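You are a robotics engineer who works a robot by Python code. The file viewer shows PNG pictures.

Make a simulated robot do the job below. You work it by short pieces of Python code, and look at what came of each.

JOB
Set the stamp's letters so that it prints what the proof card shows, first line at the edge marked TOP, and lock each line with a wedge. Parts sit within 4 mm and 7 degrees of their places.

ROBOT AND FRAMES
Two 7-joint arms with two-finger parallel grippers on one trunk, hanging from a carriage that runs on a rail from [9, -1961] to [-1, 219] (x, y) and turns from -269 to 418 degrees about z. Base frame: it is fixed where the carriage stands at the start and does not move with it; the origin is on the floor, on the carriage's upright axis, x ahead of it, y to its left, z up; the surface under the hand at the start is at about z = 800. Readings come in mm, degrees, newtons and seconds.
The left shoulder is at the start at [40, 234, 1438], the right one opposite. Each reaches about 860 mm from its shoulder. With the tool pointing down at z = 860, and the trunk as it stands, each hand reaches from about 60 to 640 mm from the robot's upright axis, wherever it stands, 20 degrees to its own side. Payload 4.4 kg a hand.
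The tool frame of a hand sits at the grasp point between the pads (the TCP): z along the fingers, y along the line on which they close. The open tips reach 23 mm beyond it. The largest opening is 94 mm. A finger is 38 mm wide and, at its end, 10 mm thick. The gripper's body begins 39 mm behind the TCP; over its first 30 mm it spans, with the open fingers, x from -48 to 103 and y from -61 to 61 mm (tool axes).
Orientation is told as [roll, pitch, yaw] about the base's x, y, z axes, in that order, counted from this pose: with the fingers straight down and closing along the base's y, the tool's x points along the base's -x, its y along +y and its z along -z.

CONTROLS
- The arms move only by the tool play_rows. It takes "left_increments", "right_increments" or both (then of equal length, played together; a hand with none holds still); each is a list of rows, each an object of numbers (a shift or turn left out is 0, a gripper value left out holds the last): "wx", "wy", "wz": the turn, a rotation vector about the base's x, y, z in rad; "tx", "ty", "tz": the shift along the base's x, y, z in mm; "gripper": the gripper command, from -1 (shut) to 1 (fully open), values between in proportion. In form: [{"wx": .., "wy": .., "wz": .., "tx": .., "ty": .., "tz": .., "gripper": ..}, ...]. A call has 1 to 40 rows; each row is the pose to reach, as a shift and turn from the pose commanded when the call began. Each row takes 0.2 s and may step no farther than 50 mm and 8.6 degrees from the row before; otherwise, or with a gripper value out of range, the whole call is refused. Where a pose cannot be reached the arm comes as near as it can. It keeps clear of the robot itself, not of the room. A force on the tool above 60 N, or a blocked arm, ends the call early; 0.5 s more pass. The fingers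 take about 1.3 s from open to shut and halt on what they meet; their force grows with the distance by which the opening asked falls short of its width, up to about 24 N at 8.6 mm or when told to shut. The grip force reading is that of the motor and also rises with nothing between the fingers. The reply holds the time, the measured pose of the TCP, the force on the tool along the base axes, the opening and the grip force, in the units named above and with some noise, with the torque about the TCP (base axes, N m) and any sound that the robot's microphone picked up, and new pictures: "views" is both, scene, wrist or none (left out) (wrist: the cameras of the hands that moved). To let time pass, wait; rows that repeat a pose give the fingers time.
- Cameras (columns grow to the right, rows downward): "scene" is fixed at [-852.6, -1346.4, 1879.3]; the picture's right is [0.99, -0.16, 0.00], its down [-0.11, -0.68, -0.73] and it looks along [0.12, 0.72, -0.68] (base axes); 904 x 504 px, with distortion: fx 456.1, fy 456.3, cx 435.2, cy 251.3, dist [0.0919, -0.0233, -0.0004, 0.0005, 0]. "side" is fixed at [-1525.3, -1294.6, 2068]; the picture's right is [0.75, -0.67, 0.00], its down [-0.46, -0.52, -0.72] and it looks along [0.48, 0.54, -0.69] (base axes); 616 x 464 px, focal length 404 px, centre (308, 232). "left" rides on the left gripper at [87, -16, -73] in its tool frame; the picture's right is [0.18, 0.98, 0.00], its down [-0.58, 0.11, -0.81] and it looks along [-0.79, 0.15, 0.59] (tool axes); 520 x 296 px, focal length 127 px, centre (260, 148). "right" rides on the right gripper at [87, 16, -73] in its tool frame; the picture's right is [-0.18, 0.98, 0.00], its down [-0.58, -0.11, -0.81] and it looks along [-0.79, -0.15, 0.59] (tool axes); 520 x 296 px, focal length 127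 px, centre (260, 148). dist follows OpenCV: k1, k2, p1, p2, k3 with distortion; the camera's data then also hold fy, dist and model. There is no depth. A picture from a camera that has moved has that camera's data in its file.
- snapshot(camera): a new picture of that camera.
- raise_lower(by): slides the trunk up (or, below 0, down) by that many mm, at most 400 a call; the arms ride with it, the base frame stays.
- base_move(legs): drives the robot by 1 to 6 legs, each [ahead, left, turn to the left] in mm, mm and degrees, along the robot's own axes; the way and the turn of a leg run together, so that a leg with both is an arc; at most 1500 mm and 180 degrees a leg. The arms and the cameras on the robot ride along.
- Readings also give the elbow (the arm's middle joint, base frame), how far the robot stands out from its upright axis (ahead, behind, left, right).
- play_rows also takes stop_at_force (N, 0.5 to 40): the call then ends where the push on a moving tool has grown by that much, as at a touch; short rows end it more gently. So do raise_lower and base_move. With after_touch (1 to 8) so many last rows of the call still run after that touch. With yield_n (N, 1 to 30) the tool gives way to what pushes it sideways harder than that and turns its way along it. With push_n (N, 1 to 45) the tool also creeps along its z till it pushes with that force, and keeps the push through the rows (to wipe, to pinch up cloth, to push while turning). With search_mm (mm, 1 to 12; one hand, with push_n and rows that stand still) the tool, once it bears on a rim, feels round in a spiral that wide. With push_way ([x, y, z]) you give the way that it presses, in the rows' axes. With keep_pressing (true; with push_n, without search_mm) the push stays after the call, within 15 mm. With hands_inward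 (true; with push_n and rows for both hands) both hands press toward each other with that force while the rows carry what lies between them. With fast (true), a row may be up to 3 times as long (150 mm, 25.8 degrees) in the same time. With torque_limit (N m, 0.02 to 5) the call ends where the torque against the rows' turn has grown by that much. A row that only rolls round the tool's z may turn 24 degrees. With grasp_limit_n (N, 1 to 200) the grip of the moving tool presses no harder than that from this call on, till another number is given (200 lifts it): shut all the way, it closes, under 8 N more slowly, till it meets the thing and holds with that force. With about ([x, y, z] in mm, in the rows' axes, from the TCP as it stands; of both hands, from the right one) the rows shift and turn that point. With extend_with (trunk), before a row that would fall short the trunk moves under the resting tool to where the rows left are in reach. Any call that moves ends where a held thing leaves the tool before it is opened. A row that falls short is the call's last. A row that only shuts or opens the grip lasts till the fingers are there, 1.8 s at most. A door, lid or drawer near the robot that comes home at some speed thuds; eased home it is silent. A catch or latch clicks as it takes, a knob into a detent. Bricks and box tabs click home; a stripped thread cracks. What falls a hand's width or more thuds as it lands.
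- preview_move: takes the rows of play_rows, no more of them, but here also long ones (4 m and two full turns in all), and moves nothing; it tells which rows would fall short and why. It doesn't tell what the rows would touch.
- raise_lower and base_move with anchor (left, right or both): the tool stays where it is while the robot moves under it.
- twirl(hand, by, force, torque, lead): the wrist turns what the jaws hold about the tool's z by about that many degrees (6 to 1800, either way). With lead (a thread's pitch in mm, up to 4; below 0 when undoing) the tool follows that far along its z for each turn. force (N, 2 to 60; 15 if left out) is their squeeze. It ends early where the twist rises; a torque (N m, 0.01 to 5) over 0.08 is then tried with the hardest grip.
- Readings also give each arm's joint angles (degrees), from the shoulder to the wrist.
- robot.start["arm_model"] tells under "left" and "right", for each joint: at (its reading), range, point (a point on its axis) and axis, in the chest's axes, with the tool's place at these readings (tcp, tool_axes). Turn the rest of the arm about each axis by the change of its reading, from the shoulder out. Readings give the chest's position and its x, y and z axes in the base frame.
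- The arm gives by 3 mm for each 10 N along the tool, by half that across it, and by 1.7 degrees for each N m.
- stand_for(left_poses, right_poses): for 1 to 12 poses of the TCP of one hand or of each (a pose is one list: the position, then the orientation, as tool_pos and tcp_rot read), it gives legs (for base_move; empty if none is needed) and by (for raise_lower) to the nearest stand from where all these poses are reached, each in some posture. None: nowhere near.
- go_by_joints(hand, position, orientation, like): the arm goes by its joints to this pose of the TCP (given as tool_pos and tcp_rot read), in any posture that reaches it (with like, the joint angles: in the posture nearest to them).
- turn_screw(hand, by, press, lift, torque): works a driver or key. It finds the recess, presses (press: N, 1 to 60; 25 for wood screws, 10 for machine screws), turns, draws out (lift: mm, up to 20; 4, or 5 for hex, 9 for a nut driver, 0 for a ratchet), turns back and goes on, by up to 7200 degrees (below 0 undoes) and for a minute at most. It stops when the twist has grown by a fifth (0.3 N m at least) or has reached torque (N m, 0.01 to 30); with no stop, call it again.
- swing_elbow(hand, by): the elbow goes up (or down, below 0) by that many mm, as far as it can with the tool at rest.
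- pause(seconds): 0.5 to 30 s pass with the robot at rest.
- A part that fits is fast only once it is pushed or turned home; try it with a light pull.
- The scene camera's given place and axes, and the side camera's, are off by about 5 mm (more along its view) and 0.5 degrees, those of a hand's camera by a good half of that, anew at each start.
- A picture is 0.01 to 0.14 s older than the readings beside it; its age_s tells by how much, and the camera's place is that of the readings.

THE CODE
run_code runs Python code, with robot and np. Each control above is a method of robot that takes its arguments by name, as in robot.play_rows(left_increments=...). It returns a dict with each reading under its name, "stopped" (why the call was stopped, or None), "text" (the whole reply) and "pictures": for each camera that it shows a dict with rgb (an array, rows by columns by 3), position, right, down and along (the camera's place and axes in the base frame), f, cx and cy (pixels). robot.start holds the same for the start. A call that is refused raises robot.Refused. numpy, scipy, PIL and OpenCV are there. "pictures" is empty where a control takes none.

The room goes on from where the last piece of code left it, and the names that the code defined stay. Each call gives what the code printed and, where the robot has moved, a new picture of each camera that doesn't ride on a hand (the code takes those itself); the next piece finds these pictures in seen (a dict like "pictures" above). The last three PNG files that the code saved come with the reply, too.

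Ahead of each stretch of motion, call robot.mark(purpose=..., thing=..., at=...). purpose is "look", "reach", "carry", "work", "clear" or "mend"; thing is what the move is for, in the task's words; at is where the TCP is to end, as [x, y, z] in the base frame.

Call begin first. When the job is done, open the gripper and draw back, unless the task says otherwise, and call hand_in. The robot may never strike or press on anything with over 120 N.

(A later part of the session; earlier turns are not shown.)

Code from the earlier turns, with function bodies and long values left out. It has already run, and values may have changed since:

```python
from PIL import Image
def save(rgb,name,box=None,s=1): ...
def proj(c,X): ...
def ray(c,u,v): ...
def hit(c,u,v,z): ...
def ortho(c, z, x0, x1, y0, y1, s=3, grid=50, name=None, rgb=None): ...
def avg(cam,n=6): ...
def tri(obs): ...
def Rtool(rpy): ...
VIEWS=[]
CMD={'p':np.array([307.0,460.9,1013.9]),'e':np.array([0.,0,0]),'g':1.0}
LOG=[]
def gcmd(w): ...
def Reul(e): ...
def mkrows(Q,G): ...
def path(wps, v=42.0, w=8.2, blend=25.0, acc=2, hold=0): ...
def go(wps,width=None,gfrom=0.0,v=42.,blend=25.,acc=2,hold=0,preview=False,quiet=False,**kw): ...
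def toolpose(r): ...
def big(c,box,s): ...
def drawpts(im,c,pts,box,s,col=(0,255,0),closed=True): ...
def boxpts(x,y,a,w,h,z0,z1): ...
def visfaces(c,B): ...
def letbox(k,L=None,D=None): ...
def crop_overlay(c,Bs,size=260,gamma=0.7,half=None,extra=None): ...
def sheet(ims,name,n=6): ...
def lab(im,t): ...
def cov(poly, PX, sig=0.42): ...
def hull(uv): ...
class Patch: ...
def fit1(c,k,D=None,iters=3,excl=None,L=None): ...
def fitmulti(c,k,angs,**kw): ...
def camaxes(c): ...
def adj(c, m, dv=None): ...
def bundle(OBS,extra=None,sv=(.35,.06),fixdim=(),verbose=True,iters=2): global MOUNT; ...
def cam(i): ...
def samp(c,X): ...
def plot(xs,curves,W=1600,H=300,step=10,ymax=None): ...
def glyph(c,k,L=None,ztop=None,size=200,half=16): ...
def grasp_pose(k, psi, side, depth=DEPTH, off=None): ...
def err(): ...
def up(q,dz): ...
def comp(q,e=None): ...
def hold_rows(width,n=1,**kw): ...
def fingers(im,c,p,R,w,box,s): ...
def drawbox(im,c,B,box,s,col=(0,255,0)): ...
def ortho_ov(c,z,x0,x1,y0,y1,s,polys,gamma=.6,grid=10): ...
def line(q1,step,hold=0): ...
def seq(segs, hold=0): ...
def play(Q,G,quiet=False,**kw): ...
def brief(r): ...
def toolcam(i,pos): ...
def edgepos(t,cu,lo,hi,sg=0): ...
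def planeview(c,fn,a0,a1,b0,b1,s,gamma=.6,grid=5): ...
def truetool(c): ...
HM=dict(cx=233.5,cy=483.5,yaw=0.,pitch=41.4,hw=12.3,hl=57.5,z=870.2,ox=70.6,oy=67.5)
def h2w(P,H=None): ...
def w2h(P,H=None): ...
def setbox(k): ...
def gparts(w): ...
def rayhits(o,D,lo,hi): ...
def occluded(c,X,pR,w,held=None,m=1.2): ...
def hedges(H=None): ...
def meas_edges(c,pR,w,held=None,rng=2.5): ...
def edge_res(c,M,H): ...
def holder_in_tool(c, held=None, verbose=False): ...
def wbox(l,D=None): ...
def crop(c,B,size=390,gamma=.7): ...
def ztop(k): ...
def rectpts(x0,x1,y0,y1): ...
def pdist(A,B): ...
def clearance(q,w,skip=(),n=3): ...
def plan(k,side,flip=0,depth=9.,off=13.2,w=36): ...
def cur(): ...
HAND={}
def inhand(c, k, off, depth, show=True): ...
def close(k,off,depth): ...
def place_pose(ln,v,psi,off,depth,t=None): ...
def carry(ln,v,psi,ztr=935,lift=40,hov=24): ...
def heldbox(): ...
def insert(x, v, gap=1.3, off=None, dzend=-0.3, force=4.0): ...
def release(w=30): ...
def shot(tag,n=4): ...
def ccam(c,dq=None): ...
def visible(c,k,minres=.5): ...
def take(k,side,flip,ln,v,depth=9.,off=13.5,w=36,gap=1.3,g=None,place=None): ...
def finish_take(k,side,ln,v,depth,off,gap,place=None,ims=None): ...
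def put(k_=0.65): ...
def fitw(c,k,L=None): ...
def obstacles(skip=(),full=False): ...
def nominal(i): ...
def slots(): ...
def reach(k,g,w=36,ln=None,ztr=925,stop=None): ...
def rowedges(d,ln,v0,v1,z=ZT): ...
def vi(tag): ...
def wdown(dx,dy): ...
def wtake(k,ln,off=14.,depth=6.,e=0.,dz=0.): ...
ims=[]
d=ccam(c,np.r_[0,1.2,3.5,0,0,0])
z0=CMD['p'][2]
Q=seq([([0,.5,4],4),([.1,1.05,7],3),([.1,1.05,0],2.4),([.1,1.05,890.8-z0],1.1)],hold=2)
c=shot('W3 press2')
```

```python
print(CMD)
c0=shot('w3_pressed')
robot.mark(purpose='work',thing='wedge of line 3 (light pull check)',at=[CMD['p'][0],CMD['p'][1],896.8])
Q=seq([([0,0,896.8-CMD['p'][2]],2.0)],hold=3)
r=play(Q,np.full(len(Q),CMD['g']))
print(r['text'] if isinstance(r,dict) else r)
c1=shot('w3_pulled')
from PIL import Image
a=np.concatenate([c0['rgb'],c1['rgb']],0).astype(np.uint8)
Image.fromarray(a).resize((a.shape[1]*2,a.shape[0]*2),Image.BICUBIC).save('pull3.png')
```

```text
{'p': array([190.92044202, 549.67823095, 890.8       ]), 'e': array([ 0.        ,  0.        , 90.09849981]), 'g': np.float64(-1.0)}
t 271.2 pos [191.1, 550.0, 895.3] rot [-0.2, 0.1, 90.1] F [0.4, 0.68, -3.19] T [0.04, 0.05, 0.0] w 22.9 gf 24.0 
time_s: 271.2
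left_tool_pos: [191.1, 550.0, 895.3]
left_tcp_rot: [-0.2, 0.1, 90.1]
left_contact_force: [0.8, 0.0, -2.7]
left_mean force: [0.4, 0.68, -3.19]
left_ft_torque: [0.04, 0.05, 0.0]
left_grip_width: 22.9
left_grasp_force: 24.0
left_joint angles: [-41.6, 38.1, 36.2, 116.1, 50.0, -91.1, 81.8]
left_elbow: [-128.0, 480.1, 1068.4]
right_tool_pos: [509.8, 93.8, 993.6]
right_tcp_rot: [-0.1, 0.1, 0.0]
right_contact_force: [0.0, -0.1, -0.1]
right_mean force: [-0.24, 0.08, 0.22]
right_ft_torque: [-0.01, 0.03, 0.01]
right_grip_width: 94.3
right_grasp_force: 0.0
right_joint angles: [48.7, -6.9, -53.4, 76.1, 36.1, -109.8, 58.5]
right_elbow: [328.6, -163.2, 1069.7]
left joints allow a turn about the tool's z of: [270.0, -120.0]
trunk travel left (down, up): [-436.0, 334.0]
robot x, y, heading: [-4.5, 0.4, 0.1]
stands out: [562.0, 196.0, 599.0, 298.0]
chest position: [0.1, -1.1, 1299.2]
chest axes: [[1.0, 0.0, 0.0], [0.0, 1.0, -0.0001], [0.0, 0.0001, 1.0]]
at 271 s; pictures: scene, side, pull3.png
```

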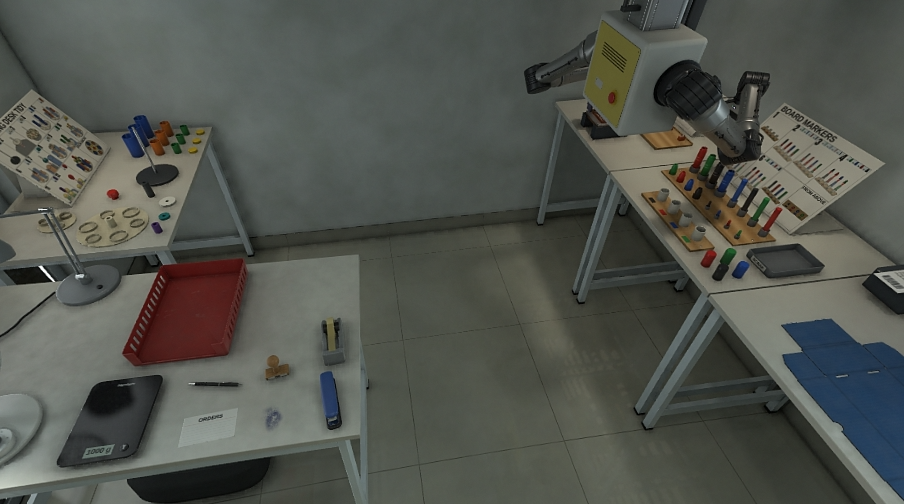

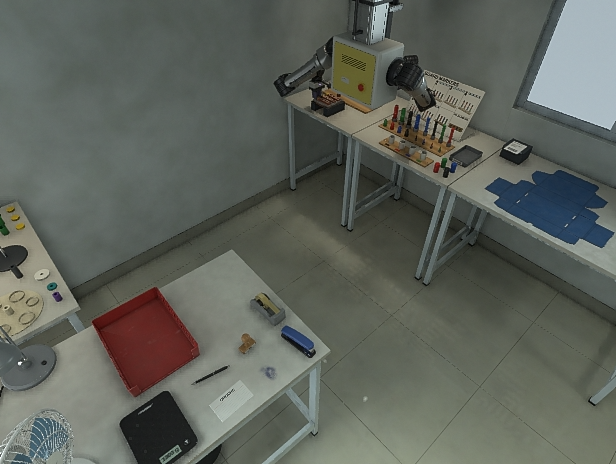

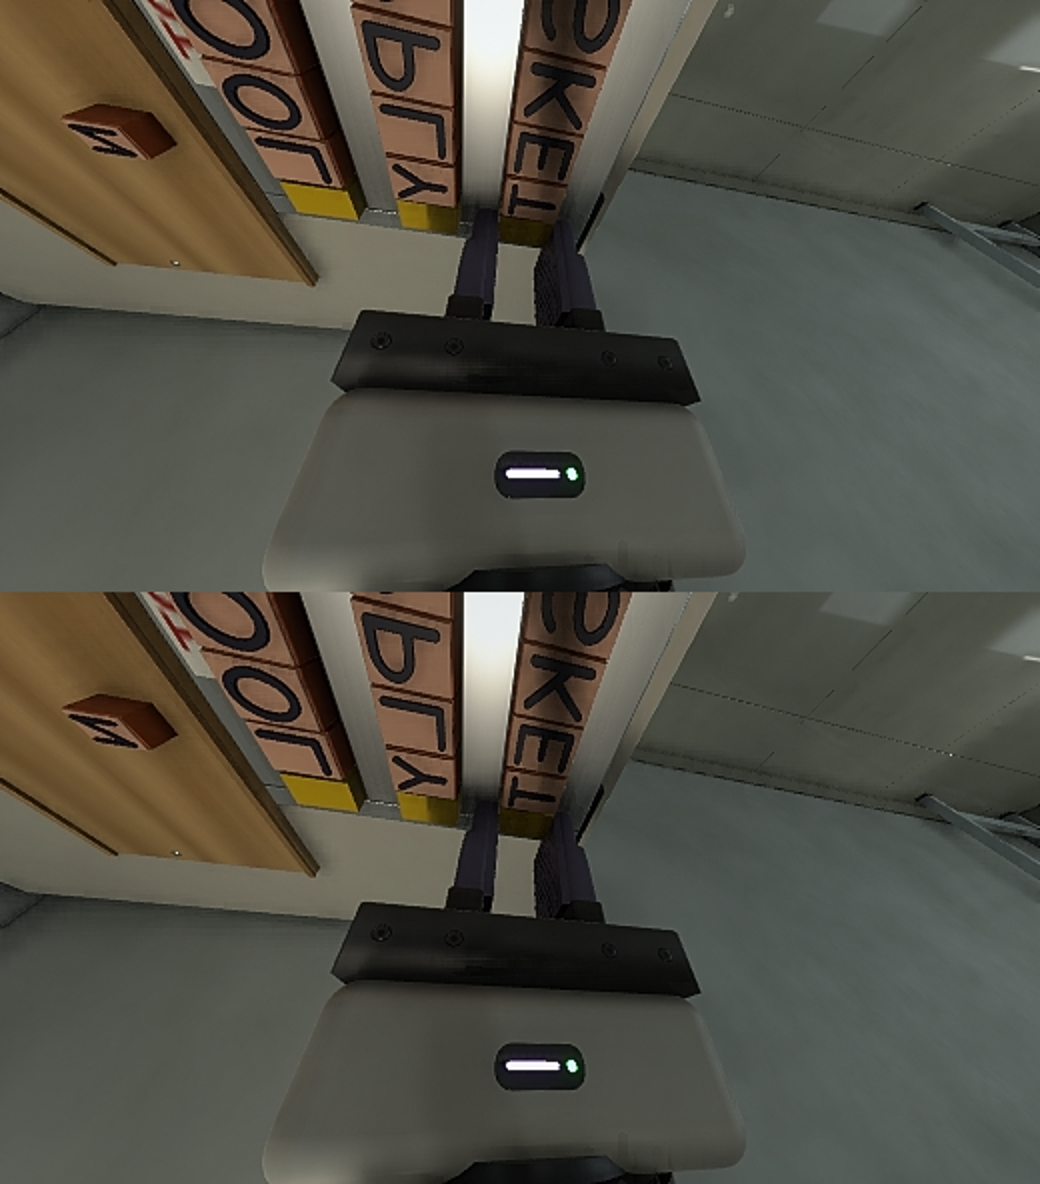

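```python
robot.mark(purpose='clear',thing='wedge of line 3',at=[CMD['p'][0],CMD['p'][1],895.0])
Q=seq([([0,0,895.0-CMD['p'][2]],2.0)],hold=0)
r=play(Q,np.full(len(Q),CMD['g']))
HAND['v']=536.2-HM['cy']
release()
print(CMD)
```

```text
t 271.7 pos [191.0, 550.1, 894.8] rot [-0.2, 0.2, 90.1] F [-1.2, 0.5, -0.4] T [-0.06, 0.02, 0.01] w 22.9 gf 24.4 
{'p': array([190.92044202, 549.67823095, 895.        ]), 'e': array([ 0.        ,  0.        , 90.09849981]), 'g': np.float64(-0.36170212765957444)}
at 273 s; pictures: scene, side
```

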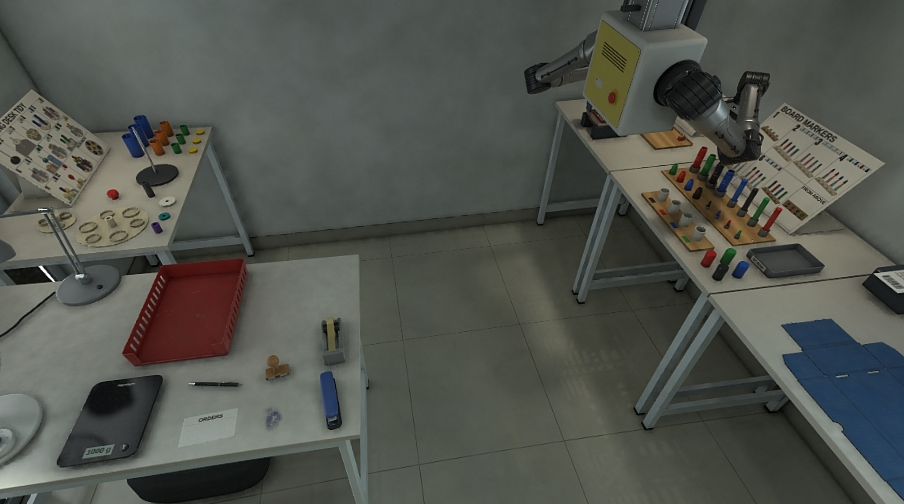

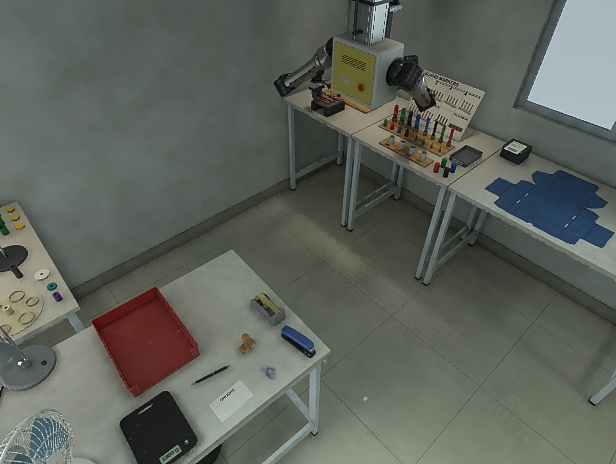

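```python
robot.mark(purpose='clear',thing='stamp',at=[225,465,990])
r=go([up(cur(),45),[225,465,990,0,0,90.1]],width=94,gfrom=.55)
c=shot('final')
Image.fromarray(c['rgb'].astype(np.uint8)).resize((1560,888),Image.BICUBIC).save('final_raw.png')
o=ortho_ov(ccam(c),881.3,155,310,405,570,6,[])
print(type(o))
```

```text
t 274.2 pos [225.0, 466.4, 990.9] rot [-0.3, 0.0, 90.1] F [-0.1, -0.2, 0.6] T [0.0, 0.01, -0.05] w 93.9 gf 0.0 
<class 'numpy.ndarray'>
at 274 s; pictures: scene, side, final_raw.png
```

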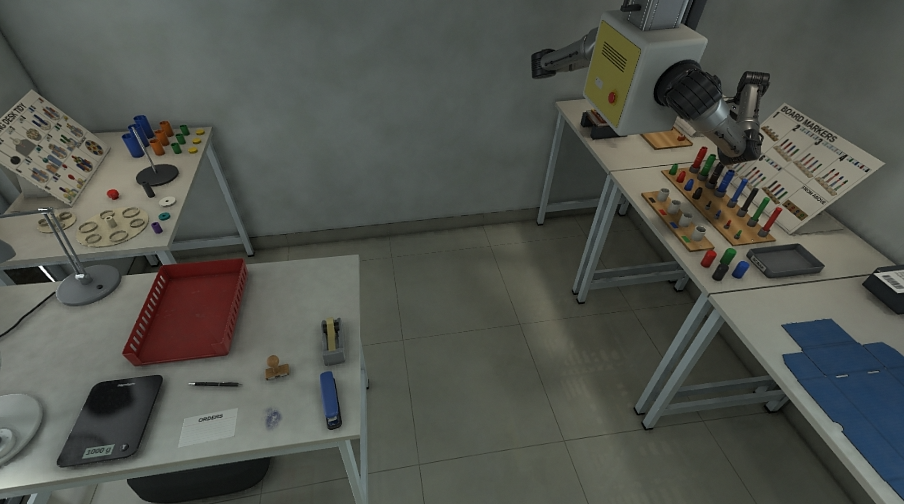

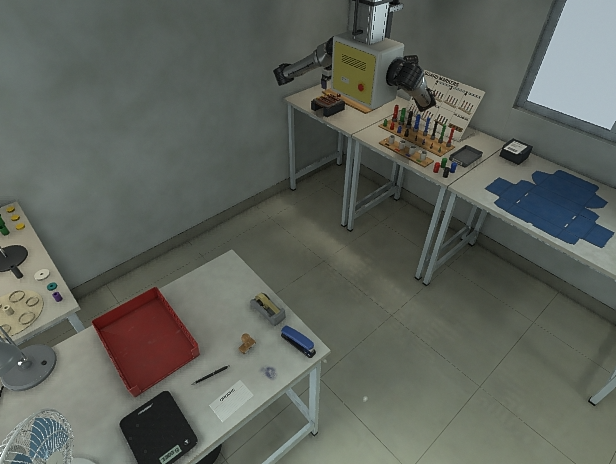

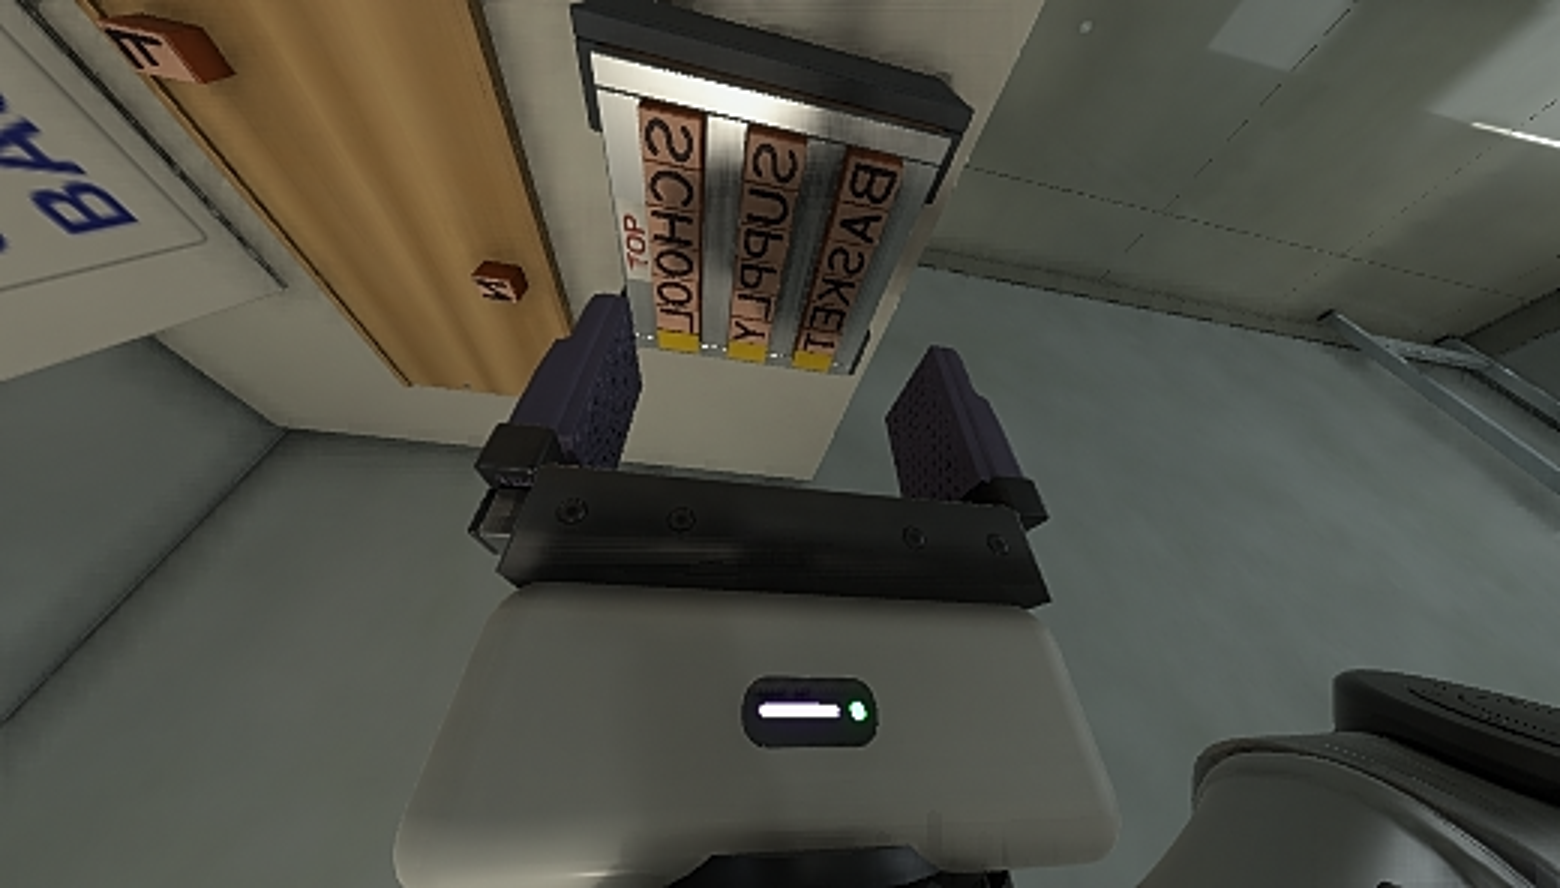

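```python
o=ortho_ov(ccam(c),881.3,155,310,405,570,5,[])
o=np.asarray(o).astype(np.uint8)
Image.fromarray(np.concatenate([o,o[:,::-1]],1)).save('final_ortho.png')
rr=robot.snapshot(camera='right')
print(rr['pictures'].keys())
p=rr['pictures']['right']
Image.fromarray(p['rgb']).resize((1560,888),Image.BICUBIC).save('right_now.png')
print(len(VIEWS), type(VIEWS))
try:
    print([ (v.get('tag') if isinstance(v,dict) else type(v)) for v in VIEWS][:20])
except Exception as e: print(e)
```

```text
dict_keys(['right'])
103 <class 'list'>
['start', 'low', 'holder0', 'tray0', 'S1 at grasp', 'S1 hover', 'S1 in', 'S1 seated', 'to C', 'C grasp', 'C hover', 'C seated', 'H open', 'H grasp', 'H hover', 'H seated', 'O1 open', 'O1 grasp', 'O1 hover', 'O1 seated']
at 274 s; pictures: final_ortho.png, right_now.png
```

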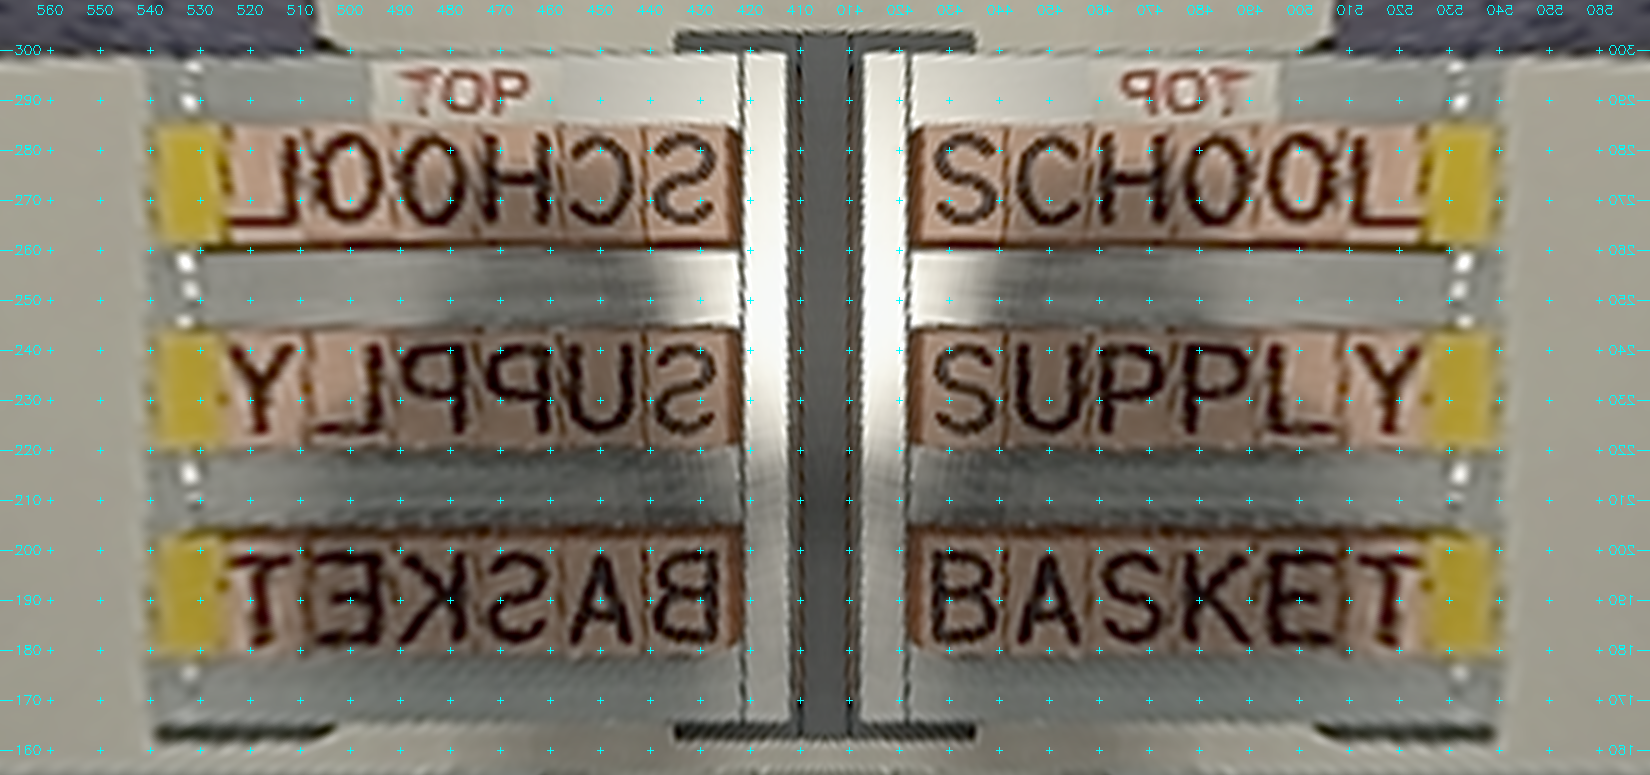

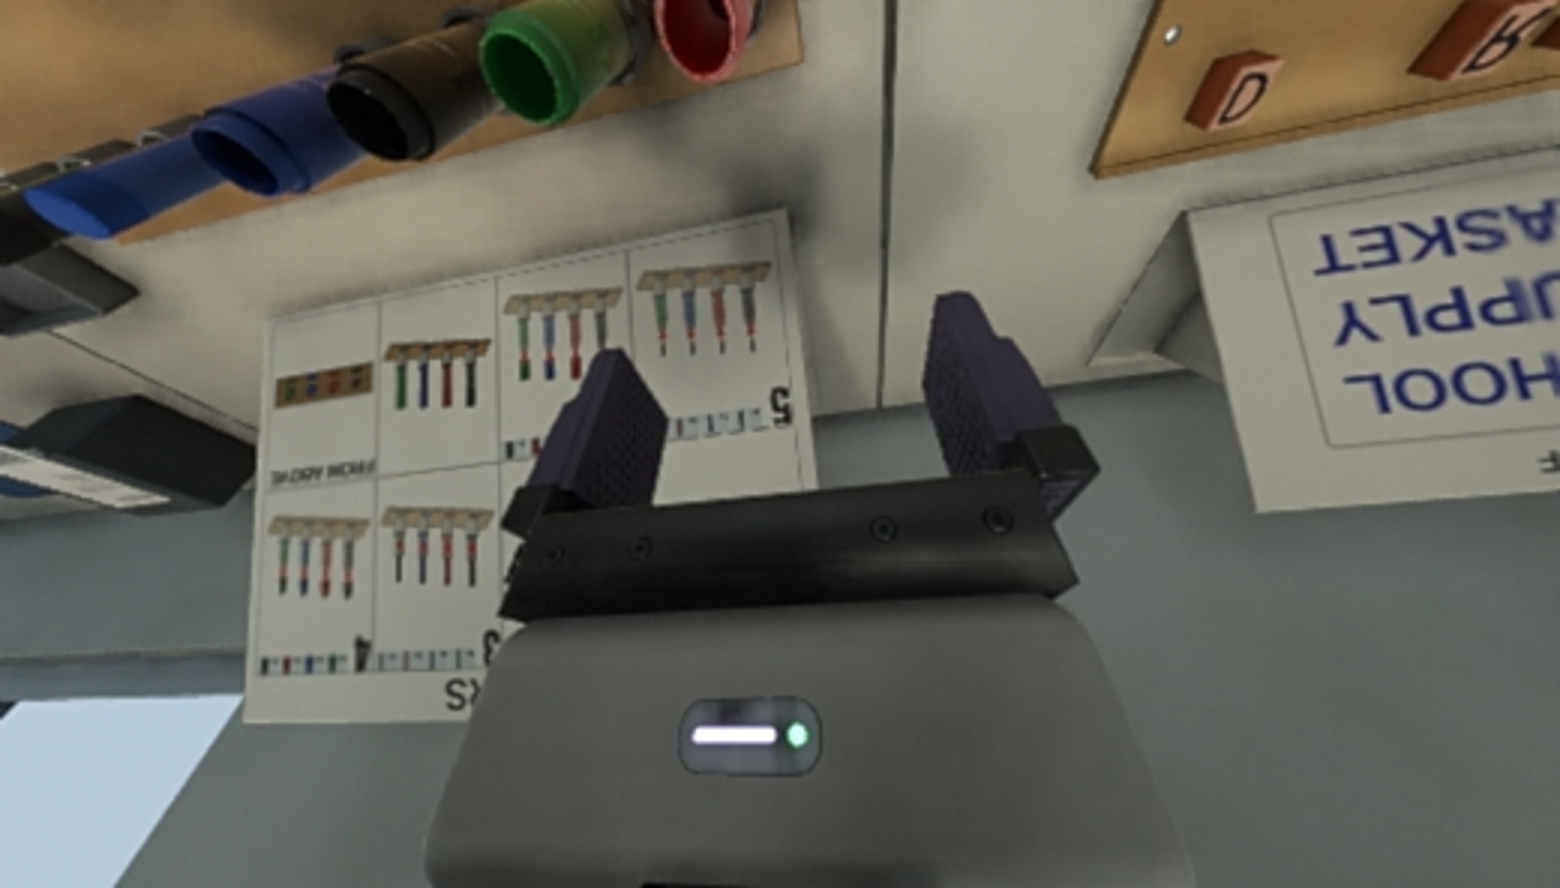

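Request:
hand_in()

```text
Handed in.
```

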